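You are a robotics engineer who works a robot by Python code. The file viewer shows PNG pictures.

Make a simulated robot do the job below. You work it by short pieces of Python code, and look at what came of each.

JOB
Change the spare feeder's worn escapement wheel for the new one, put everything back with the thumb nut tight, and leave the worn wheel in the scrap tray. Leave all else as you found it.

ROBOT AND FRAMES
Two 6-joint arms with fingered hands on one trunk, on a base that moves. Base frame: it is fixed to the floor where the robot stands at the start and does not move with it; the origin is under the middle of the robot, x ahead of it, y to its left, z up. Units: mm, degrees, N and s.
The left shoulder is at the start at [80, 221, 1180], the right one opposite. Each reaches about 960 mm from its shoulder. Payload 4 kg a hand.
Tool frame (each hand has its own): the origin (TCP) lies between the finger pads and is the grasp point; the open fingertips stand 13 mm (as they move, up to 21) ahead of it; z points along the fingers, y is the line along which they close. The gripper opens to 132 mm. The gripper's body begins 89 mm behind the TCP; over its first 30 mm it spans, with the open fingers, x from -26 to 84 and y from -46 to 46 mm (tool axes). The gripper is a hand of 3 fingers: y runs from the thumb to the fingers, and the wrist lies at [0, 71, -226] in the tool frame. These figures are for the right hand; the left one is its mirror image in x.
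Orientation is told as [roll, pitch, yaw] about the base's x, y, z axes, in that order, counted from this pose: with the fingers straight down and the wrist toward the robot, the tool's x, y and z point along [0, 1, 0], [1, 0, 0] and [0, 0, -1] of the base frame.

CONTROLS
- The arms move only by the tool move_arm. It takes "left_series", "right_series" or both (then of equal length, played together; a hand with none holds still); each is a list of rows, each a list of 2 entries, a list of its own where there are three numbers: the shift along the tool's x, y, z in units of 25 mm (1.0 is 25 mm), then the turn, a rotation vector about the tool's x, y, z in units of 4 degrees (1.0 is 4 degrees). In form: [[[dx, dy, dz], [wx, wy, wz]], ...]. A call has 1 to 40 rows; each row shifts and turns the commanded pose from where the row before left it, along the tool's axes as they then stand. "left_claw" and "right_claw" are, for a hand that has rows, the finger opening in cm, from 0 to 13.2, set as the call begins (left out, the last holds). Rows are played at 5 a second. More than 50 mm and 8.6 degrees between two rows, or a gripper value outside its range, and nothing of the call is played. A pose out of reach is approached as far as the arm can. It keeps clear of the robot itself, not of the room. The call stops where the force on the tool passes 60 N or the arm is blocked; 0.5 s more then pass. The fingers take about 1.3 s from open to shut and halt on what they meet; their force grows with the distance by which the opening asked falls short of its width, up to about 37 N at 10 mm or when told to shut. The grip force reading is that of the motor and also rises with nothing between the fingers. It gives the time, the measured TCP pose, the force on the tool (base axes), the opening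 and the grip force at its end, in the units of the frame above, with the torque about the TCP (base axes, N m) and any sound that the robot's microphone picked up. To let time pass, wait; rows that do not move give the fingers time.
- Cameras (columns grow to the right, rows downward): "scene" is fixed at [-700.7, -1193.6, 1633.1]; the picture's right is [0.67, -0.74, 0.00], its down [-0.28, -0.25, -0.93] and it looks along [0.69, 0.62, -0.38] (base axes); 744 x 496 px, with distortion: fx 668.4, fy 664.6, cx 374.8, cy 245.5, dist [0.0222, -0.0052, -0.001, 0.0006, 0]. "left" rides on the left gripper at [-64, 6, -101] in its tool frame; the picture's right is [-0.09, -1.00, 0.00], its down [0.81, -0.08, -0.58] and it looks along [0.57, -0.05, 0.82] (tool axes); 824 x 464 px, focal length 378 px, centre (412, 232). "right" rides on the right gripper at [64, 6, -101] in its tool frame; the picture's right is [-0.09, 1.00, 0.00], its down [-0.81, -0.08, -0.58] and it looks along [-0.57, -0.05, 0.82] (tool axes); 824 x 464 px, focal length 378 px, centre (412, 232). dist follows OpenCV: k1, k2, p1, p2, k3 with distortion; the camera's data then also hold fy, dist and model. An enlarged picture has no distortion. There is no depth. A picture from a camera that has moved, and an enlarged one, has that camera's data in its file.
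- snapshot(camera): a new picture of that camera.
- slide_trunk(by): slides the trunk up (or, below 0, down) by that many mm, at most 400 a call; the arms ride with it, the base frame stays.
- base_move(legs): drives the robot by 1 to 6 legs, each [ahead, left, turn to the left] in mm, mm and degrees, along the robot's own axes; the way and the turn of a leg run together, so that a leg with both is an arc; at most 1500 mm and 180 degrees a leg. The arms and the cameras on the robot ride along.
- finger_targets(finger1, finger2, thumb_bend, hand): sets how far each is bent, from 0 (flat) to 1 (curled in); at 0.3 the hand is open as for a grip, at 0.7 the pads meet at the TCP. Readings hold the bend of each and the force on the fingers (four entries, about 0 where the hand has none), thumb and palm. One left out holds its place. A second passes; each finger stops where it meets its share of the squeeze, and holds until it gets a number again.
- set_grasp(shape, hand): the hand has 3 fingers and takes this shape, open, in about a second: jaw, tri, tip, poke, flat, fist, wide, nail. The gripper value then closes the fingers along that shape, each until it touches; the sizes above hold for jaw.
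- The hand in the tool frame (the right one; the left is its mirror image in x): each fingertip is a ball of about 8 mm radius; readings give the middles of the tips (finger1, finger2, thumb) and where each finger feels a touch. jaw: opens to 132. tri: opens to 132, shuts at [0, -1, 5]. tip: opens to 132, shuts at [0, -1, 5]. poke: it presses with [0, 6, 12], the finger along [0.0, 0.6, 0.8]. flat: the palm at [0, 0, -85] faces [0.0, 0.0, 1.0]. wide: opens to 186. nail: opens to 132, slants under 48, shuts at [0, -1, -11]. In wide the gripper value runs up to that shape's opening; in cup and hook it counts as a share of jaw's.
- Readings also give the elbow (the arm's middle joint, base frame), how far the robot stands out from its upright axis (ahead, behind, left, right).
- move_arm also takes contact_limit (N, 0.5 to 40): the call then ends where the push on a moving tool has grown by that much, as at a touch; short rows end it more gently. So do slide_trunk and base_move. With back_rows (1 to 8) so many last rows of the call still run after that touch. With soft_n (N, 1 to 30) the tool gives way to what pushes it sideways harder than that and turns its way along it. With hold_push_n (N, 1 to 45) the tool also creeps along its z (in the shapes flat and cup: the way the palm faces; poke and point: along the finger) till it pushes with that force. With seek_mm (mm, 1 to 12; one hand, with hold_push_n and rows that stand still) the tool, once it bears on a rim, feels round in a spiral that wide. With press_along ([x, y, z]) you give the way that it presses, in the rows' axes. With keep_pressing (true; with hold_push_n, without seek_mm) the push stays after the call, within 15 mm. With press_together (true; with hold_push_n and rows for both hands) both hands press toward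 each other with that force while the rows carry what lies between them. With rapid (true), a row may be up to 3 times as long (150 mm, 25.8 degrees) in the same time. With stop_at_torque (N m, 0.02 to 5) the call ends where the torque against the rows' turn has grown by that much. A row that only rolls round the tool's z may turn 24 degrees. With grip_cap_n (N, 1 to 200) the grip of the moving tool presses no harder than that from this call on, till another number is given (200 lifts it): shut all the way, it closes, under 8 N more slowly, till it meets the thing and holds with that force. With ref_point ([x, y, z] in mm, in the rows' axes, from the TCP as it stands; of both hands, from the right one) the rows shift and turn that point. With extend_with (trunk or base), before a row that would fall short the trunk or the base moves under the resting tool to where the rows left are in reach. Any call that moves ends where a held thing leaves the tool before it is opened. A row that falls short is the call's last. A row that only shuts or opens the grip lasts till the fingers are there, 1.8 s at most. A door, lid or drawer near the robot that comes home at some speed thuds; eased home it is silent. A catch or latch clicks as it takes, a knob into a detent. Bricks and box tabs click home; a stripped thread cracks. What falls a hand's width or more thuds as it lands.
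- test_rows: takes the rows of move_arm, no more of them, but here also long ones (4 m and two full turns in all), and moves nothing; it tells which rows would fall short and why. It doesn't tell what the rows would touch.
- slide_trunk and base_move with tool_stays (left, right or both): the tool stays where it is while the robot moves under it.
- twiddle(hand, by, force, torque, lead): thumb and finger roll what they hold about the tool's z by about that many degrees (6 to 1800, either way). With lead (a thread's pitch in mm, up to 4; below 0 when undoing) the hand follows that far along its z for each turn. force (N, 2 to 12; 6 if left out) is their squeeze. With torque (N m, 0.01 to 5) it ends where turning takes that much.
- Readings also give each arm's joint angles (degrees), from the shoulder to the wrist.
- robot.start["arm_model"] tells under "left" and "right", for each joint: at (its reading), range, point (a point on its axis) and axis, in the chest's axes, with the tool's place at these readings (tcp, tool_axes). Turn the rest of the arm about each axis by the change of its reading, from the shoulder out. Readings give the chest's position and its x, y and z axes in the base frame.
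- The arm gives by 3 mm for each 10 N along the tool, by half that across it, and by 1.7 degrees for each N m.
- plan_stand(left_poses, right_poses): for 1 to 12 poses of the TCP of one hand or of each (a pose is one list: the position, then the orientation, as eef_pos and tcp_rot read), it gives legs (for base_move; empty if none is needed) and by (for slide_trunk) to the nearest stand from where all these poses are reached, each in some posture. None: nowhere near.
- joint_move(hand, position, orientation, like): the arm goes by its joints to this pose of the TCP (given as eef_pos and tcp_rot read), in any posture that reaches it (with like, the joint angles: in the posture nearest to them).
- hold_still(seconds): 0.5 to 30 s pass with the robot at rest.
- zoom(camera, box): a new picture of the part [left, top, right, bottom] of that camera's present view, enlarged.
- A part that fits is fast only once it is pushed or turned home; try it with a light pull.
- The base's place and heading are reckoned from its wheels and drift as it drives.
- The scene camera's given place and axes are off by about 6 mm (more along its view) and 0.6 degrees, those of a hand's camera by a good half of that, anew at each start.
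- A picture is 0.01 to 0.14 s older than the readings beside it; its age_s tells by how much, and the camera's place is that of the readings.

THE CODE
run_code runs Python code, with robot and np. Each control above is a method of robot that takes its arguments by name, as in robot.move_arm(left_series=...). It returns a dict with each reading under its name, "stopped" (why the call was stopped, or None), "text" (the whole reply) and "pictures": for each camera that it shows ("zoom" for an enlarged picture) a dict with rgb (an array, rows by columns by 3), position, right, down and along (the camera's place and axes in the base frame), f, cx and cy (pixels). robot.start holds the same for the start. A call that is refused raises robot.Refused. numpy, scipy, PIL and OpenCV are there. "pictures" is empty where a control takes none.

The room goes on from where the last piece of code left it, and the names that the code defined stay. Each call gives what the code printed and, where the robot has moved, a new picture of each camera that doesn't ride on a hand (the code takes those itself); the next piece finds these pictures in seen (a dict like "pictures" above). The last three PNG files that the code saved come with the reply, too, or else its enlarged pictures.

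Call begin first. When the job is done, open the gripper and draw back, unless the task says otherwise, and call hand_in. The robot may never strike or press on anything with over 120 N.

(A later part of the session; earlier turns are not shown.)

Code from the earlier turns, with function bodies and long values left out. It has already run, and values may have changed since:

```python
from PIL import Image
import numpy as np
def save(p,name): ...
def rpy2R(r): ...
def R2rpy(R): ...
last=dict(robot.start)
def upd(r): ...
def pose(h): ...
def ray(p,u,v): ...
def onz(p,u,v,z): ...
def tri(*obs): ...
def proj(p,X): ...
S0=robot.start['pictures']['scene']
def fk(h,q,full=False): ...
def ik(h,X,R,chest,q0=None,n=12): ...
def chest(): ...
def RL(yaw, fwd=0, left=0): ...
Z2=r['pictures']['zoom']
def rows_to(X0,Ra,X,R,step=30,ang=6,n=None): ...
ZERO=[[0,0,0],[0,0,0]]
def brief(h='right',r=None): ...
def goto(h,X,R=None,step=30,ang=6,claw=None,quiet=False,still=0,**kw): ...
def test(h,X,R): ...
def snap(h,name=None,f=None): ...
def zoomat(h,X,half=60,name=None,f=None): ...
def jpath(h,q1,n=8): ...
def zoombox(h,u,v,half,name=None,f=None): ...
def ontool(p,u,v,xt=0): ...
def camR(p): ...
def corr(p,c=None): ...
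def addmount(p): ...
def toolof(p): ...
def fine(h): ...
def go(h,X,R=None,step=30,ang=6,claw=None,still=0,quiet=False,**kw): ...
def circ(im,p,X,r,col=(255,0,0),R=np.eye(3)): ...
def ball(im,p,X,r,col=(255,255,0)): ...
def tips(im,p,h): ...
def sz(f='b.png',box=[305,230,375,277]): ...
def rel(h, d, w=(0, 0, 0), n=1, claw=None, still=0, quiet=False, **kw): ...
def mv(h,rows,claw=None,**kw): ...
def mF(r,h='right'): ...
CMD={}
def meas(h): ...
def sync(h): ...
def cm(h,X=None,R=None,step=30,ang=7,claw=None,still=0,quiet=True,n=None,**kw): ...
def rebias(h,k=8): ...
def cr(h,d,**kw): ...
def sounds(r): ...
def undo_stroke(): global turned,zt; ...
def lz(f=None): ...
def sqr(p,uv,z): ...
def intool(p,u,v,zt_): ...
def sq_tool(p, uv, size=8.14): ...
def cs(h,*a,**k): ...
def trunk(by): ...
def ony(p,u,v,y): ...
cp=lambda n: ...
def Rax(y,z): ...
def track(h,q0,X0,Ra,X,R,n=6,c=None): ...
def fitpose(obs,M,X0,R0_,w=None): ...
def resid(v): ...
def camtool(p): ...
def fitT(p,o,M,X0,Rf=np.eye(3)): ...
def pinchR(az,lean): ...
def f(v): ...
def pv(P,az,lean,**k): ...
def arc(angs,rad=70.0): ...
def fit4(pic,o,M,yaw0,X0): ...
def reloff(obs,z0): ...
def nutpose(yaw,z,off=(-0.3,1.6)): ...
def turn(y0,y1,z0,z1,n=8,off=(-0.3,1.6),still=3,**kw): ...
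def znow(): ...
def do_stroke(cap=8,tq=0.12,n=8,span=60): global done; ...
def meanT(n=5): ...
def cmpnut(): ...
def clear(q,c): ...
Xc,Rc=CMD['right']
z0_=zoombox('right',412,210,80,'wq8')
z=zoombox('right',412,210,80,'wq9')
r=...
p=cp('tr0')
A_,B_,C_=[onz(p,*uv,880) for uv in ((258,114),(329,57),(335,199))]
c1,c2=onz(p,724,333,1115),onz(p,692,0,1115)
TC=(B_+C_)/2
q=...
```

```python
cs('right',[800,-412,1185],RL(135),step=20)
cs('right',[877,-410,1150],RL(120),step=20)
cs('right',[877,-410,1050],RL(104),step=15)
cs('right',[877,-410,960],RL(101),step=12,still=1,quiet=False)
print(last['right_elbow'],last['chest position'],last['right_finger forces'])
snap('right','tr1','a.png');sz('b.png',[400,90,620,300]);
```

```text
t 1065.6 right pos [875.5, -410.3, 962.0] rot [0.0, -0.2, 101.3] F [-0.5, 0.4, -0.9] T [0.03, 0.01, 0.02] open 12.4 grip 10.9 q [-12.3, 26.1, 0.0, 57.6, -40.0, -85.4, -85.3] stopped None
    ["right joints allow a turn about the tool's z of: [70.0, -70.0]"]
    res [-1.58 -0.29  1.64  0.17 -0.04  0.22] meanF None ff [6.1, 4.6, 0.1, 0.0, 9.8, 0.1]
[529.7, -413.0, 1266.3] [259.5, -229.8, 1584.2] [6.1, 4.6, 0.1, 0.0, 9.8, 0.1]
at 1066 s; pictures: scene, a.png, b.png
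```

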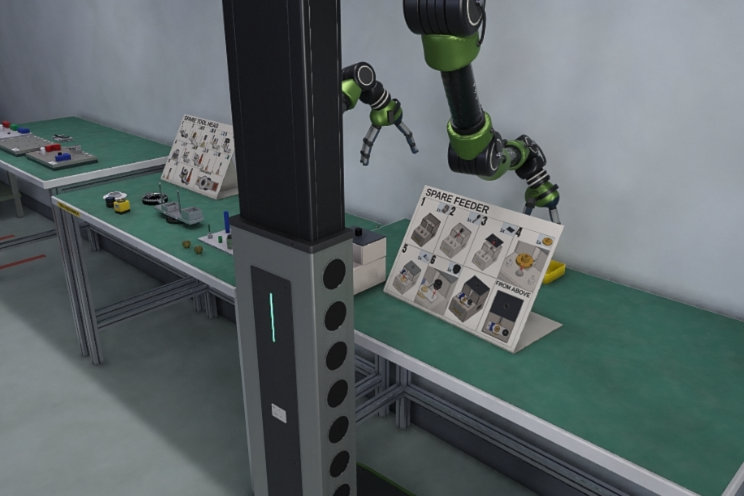

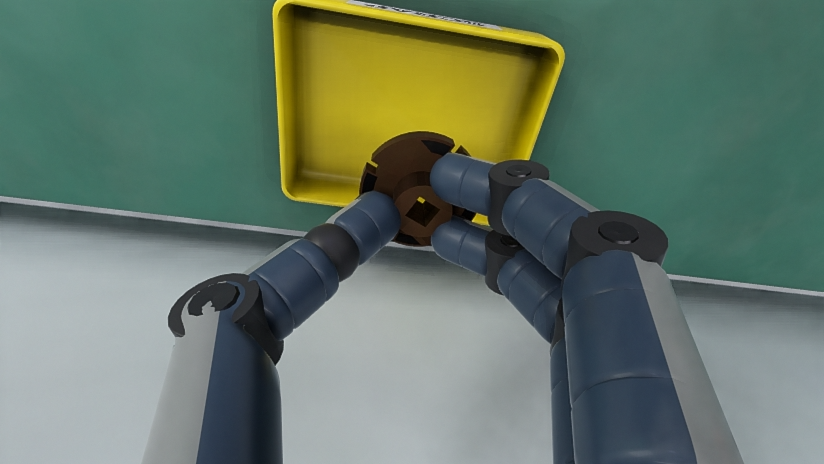

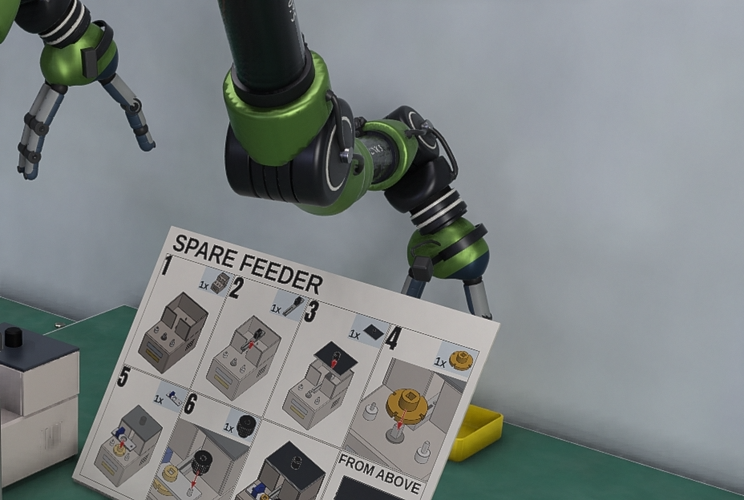

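```python
p=cp('tr1');B_,C_,A_=[onz(p,*uv,880) for uv in ((274,-2),(566,44),(281,200))];print(B_,C_,A_,'centre',(C_+A_)/2,'hand',CMD['right'][0])
r=upd(robot.hold_still(seconds=0.5));print(r['right_finger forces'],r['right_opening'],r['right_eef_pos'])
test('right',[877,-410,872],RL(101))
cs('right',[877,-410,910],RL(101),step=8,contact_limit=4,quiet=False)
print(last['right_elbow'],last['chest position'])
snap('right','tr2','a.png');sz('b.png',[400,90,620,300]);
```

```text
[ 824.39 -474.39  880.  ] [ 829.12 -348.11  880.  ] [ 922.2  -481.07  880.  ] centre [ 875.66 -414.59  880.  ] hand [ 877. -410.  960.]
[6.1, 4.7, 0.0, 0.0, 9.8, 0.0] 12.4 [875.5, -411.1, 960.7]
right hand would fall short: row 3 (row 3: the arm is stretched; short by 6.0 mm and 0.0 degrees; the last pose is in reach with the trunk moved by -100.0 mm; with extend_with the robot looks for a place from which the rows are in reach)
right fingertips at the last pose, as now bent (base frame): [[862.0, -398.0, 868.0], [886.0, -395.0, 869.0], [879.0, -423.0, 870.0]]
t 1068.6 right pos [877.0, -410.2, 911.3] rot [0.0, -0.2, 101.2] F [-0.5, 0.4, -1.3] T [-0.01, -0.04, -0.01] open 12.4 grip 11.1 q [-12.2, 30.1, 0.0, 42.4, -41.1, -76.8, -78.0] stopped None
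    ["right joints allow a turn about the tool's z of: [20.0, -70.0]"]
    res [ 0.21 -0.36  1.69  0.22 -0.03  0.2 ] meanF None ff [6.1, 4.8, 0.0, 0.0, 9.8, 0.0]
[552.4, -408.6, 1278.3] [259.8, -229.8, 1584.2]
at 1069 s; pictures: scene, a.png, b.png
```

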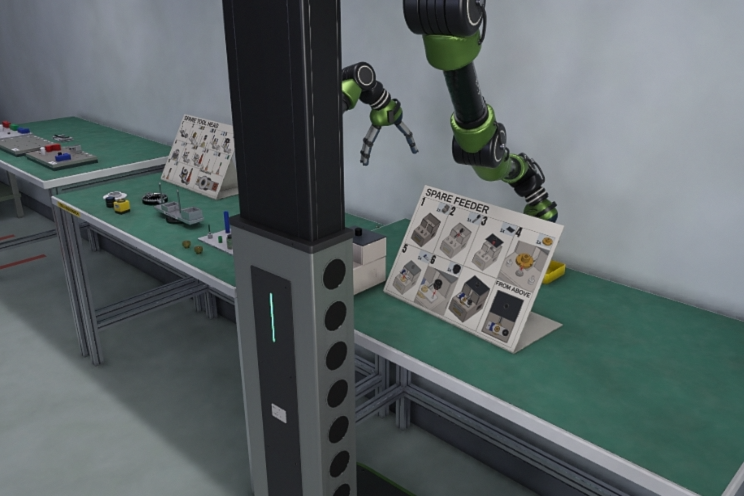

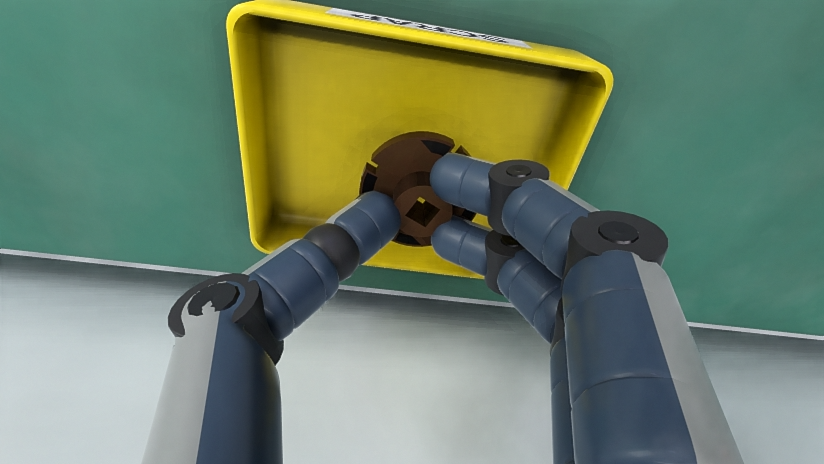

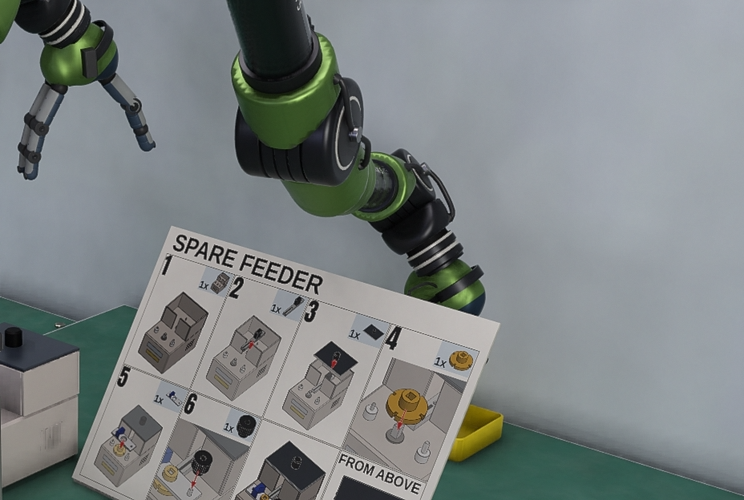

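```python
for x in (868,864):
    s=ik('right',np.array([x,-414,872.]),RL(103),chest(),q0=last['right_joint angles'],n=1);print(x,[(q.round(0).tolist(),clear(q,chest())) for q in s])
test('right',[865,-414,869],RL(103))
cs('right',[865,-414,886],RL(103),step=3,contact_limit=3,still=1,quiet=False)
r=cm('right',[865,-414,868],RL(103),step=0.8,contact_limit=2.2,still=2,quiet=False)
r=upd(robot.hold_still(seconds=0.6));print(mF(r),r['right_eef_pos'],r['right_elbow'])
snap('right','tr3','a.png');sz('b.png',[400,90,620,300]);
```

```text
868 [([-12.0, 35.0, 0.0, 25.0, -44.0, -67.0, -71.0], ([190, 100, 96, 216, 242, 211], array([ 579., -401., 1299.]), array([ 852., -345., 1098.])))]
864 [([-12.0, 33.0, 0.0, 29.0, -44.0, -68.0, -72.0], ([185, 93, 89, 212, 238, 208], array([ 570., -403., 1291.]), array([ 848., -345., 1098.])))]
every row is in reach
right fingertips at the last pose, as now bent (base frame): [[848.0, -403.0, 865.0], [872.0, -399.0, 866.0], [866.0, -428.0, 867.0]]
t 1071.1 right pos [863.2, -414.9, 887.2] rot [0.1, 0.1, 103.0] F [0.4, 0.4, -1.5] T [-0.01, 0.0, -0.02] open 12.4 grip 10.6 q [-12.2, 29.3, 0.0, 39.1, -42.4, -72.9, -76.5] stopped None
    ["right joints allow a turn about the tool's z of: [20.0, -70.0]"]
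    res [-1.3  -0.68  1.35 -0.1   0.09 -0.03] meanF None ff [6.2, 4.9, 0.0, 0.0, 9.7, 0.0]
t 1075.6 right pos [863.6, -413.0, 874.4] rot [0.1, 0.1, 103.0] F [0.5, 0.6, 0.4] T [0.06, 0.0, 0.01] open 11.2 grip 11.2 q [-12.2, 32.1, 0.0, 31.8, -43.4, -69.6, -73.2] stopped stopped in row 20 (right hand): the force on the tool changed by as much as was asked; the commanded pose now lies on the row's line, as far along as the tool got
    ["right joints allow a turn about the tool's z of: [10.0, -70.0]", "stopped in row 20 (right hand): the force on the tool changed by as much as was asked; the commanded pose now lies on the row's line, as far along as the tool got"]
[0.2  0.07 0.64] [863.5, -412.9, 874.4] [560.6, -403.4, 1285.2]
at 1076 s; pictures: scene, a.png, b.png
```

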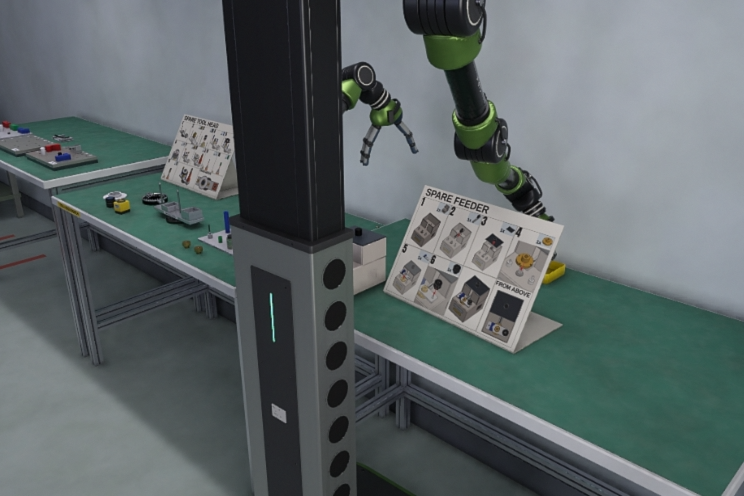

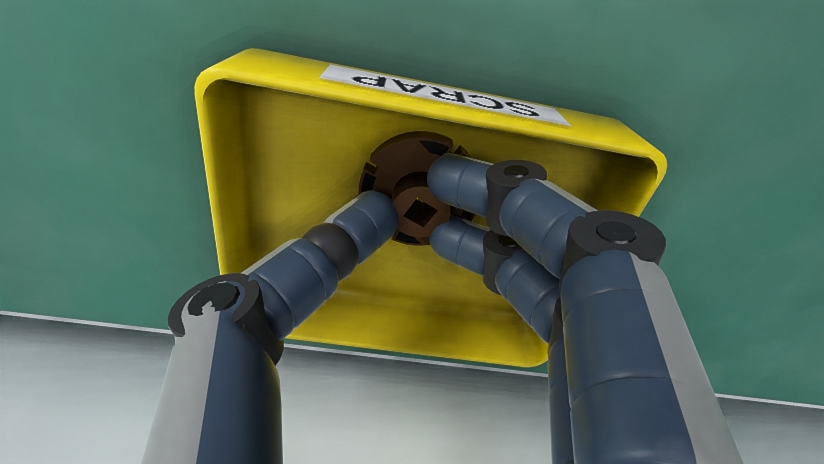

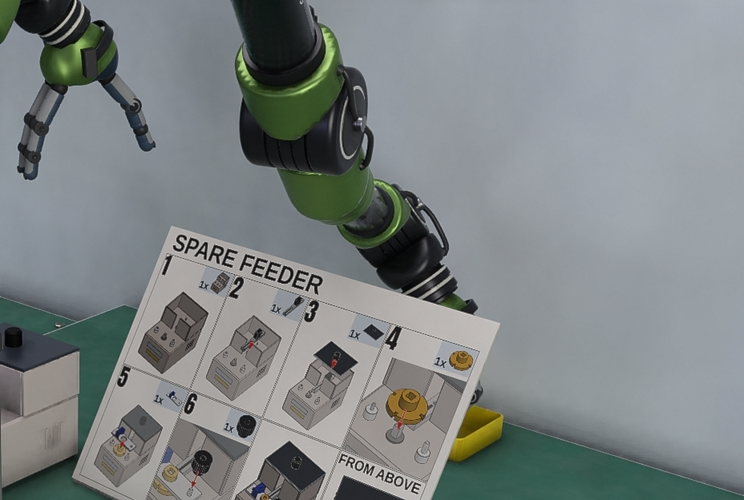

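```python
r=mv('right',[ZERO]*4,claw=2.4);print(sounds(r),r['right_finger forces'])
cs('right',[867,-414,890],RL(103),step=3)
cs('right',[877,-410,915],RL(101),step=8)
cs('right',[877,-410,965],RL(101),step=12,claw=5.0,still=2)
snap('right','tr4','a.png')
cs('right',[877,-410,1050],RL(104),step=15)
cs('right',[877,-410,1150],RL(120),step=20)
cs('right',[800,-412,1190],RL(135),step=20)
cs('right',[748,-431,1195],RL(150),step=20,claw=13.2,still=4,quiet=False)
snap('right','tr5','b.png');
```

```text
[] [0.6, 0.0, 0.1, 0.0, 0.0, 0.0]
t 1089.9 right pos [745.7, -431.9, 1198.1] rot [-0.2, 0.0, 150.0] F [-0.4, -0.2, 0.4] T [0.0, -0.01, -0.05] open 130.9 grip 0.0 q [-9.3, 6.1, 0.0, 127.6, -24.1, -99.4, -152.5] stopped None
    ["right joints allow a turn about the tool's z of: [30.0, -20.0]"]
    res [-1.98 -1.26  2.79  0.1  -0.14 -0.01] meanF [-0.01, 0.35, 0.22] ff [0.0, 0.1, 0.0, 0.0, 0.0, 0.0]
at 1090 s; pictures: scene, a.png, b.png
```

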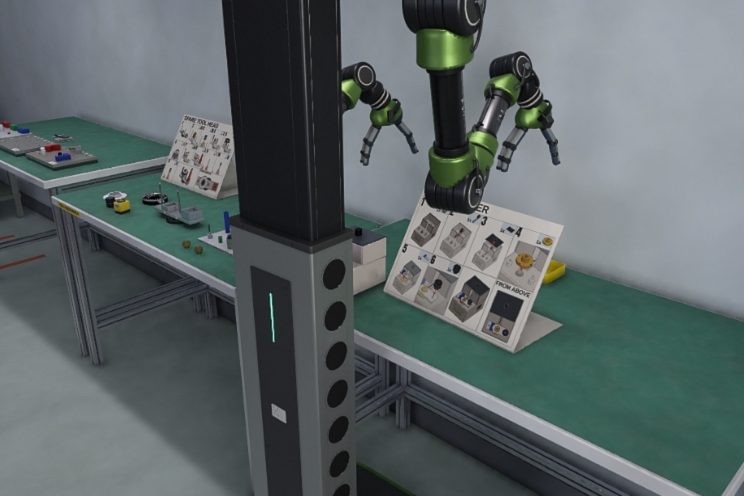

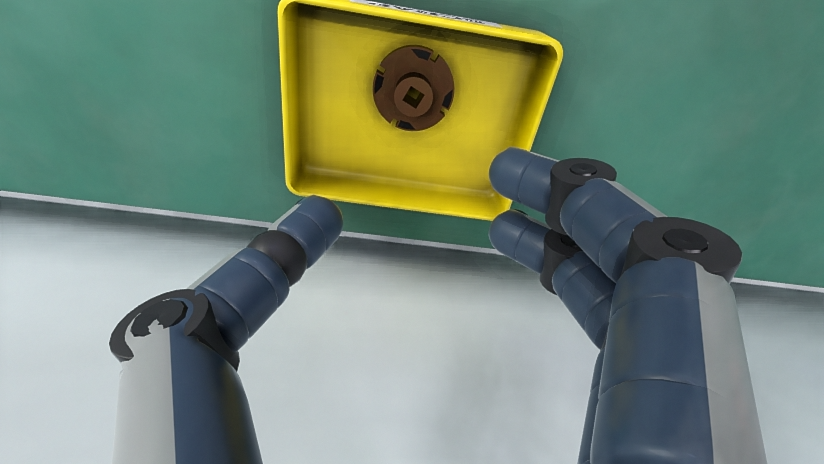

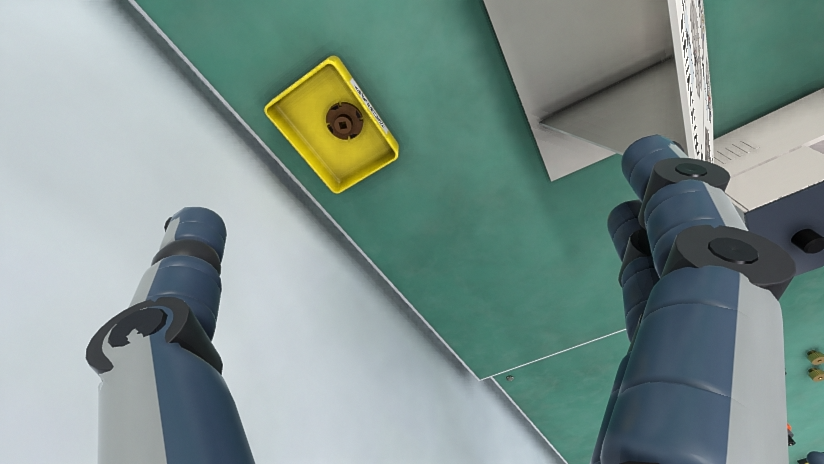

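```python
r=upd(robot.base_move(legs=[[-480,0,0]]));print(r['stopped'],r['robot x, y, heading'],sounds(r));brief('right');brief('left')
b=robot.zoom(camera='scene',box=[305,235,375,285])['pictures']['zoom']['rgb']
Image.fromarray(np.hstack([Z2['rgb'],b])).save('a.png')
s=robot.snapshot(camera='scene')['pictures']['scene']['rgb']
Image.fromarray(np.vstack([S0['rgb'][170:370,290:600],s[170:370,290:600]])).resize((775,1000),Image.LANCZOS).save('b.png')
sz('c.png',[135,170,290,275]);
```

```text
None [-219.7, -228.3, -0.5] []
t 1093.3 right pos [265.7, -432.0, 1197.3] rot [-0.1, 0.2, 149.6] F [0.5, 0.8, 0.4] T [0.0, 0.01, 0.0] open 130.9 grip 0.1 q [-9.3, 6.0, 0.0, 127.7, -24.1, -99.3, -152.5] stopped None
t 1093.3 left pos [217.5, -29.6, 1163.9] rot [-4.4, 6.8, 149.1] F [0.2, -0.3, 1.0] T [-0.01, 0.04, 0.01] open 131.4 grip 0.1 q [3.2, -11.4, 0.0, 137.5, 20.7, -83.4, 151.0] stopped None
at 1093 s; pictures: scene, a.png, b.png, c.png
```

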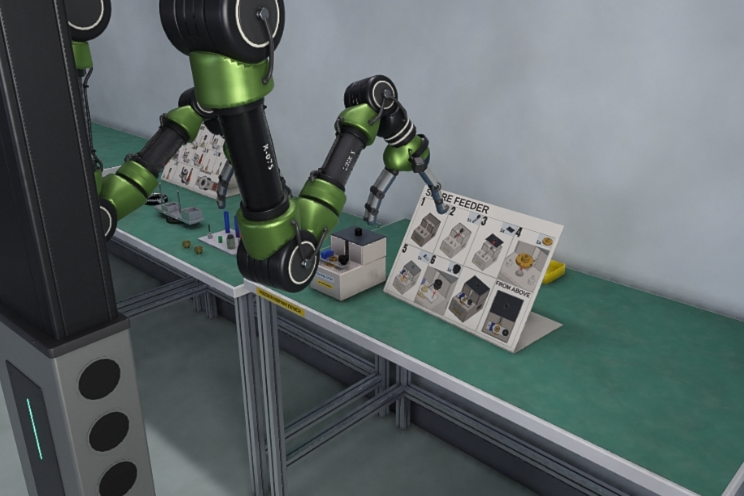

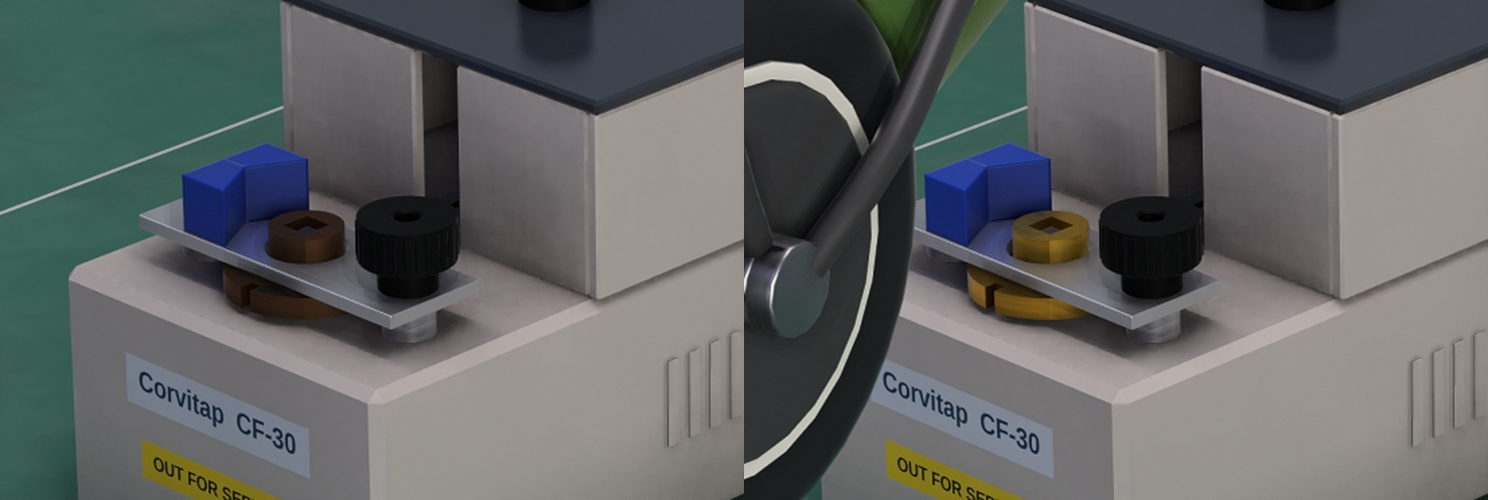

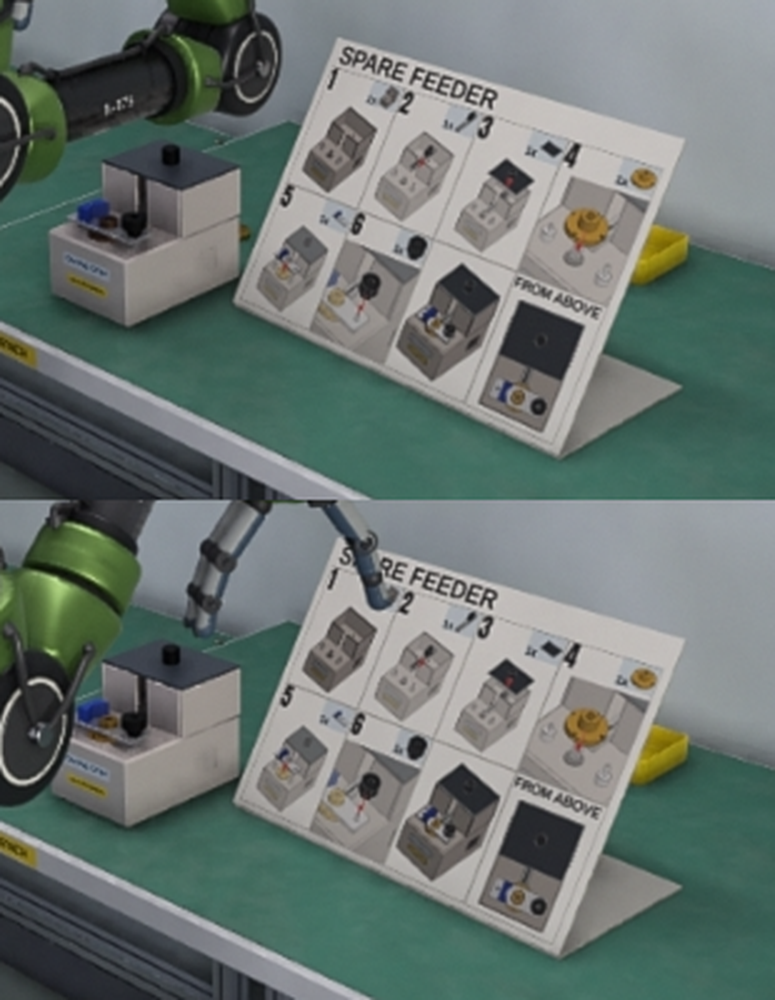

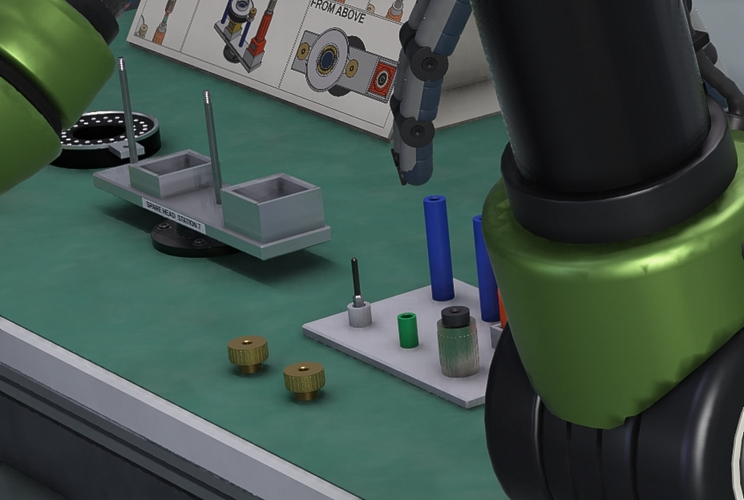

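Request:
hand_in()

```text
Handed in.
```

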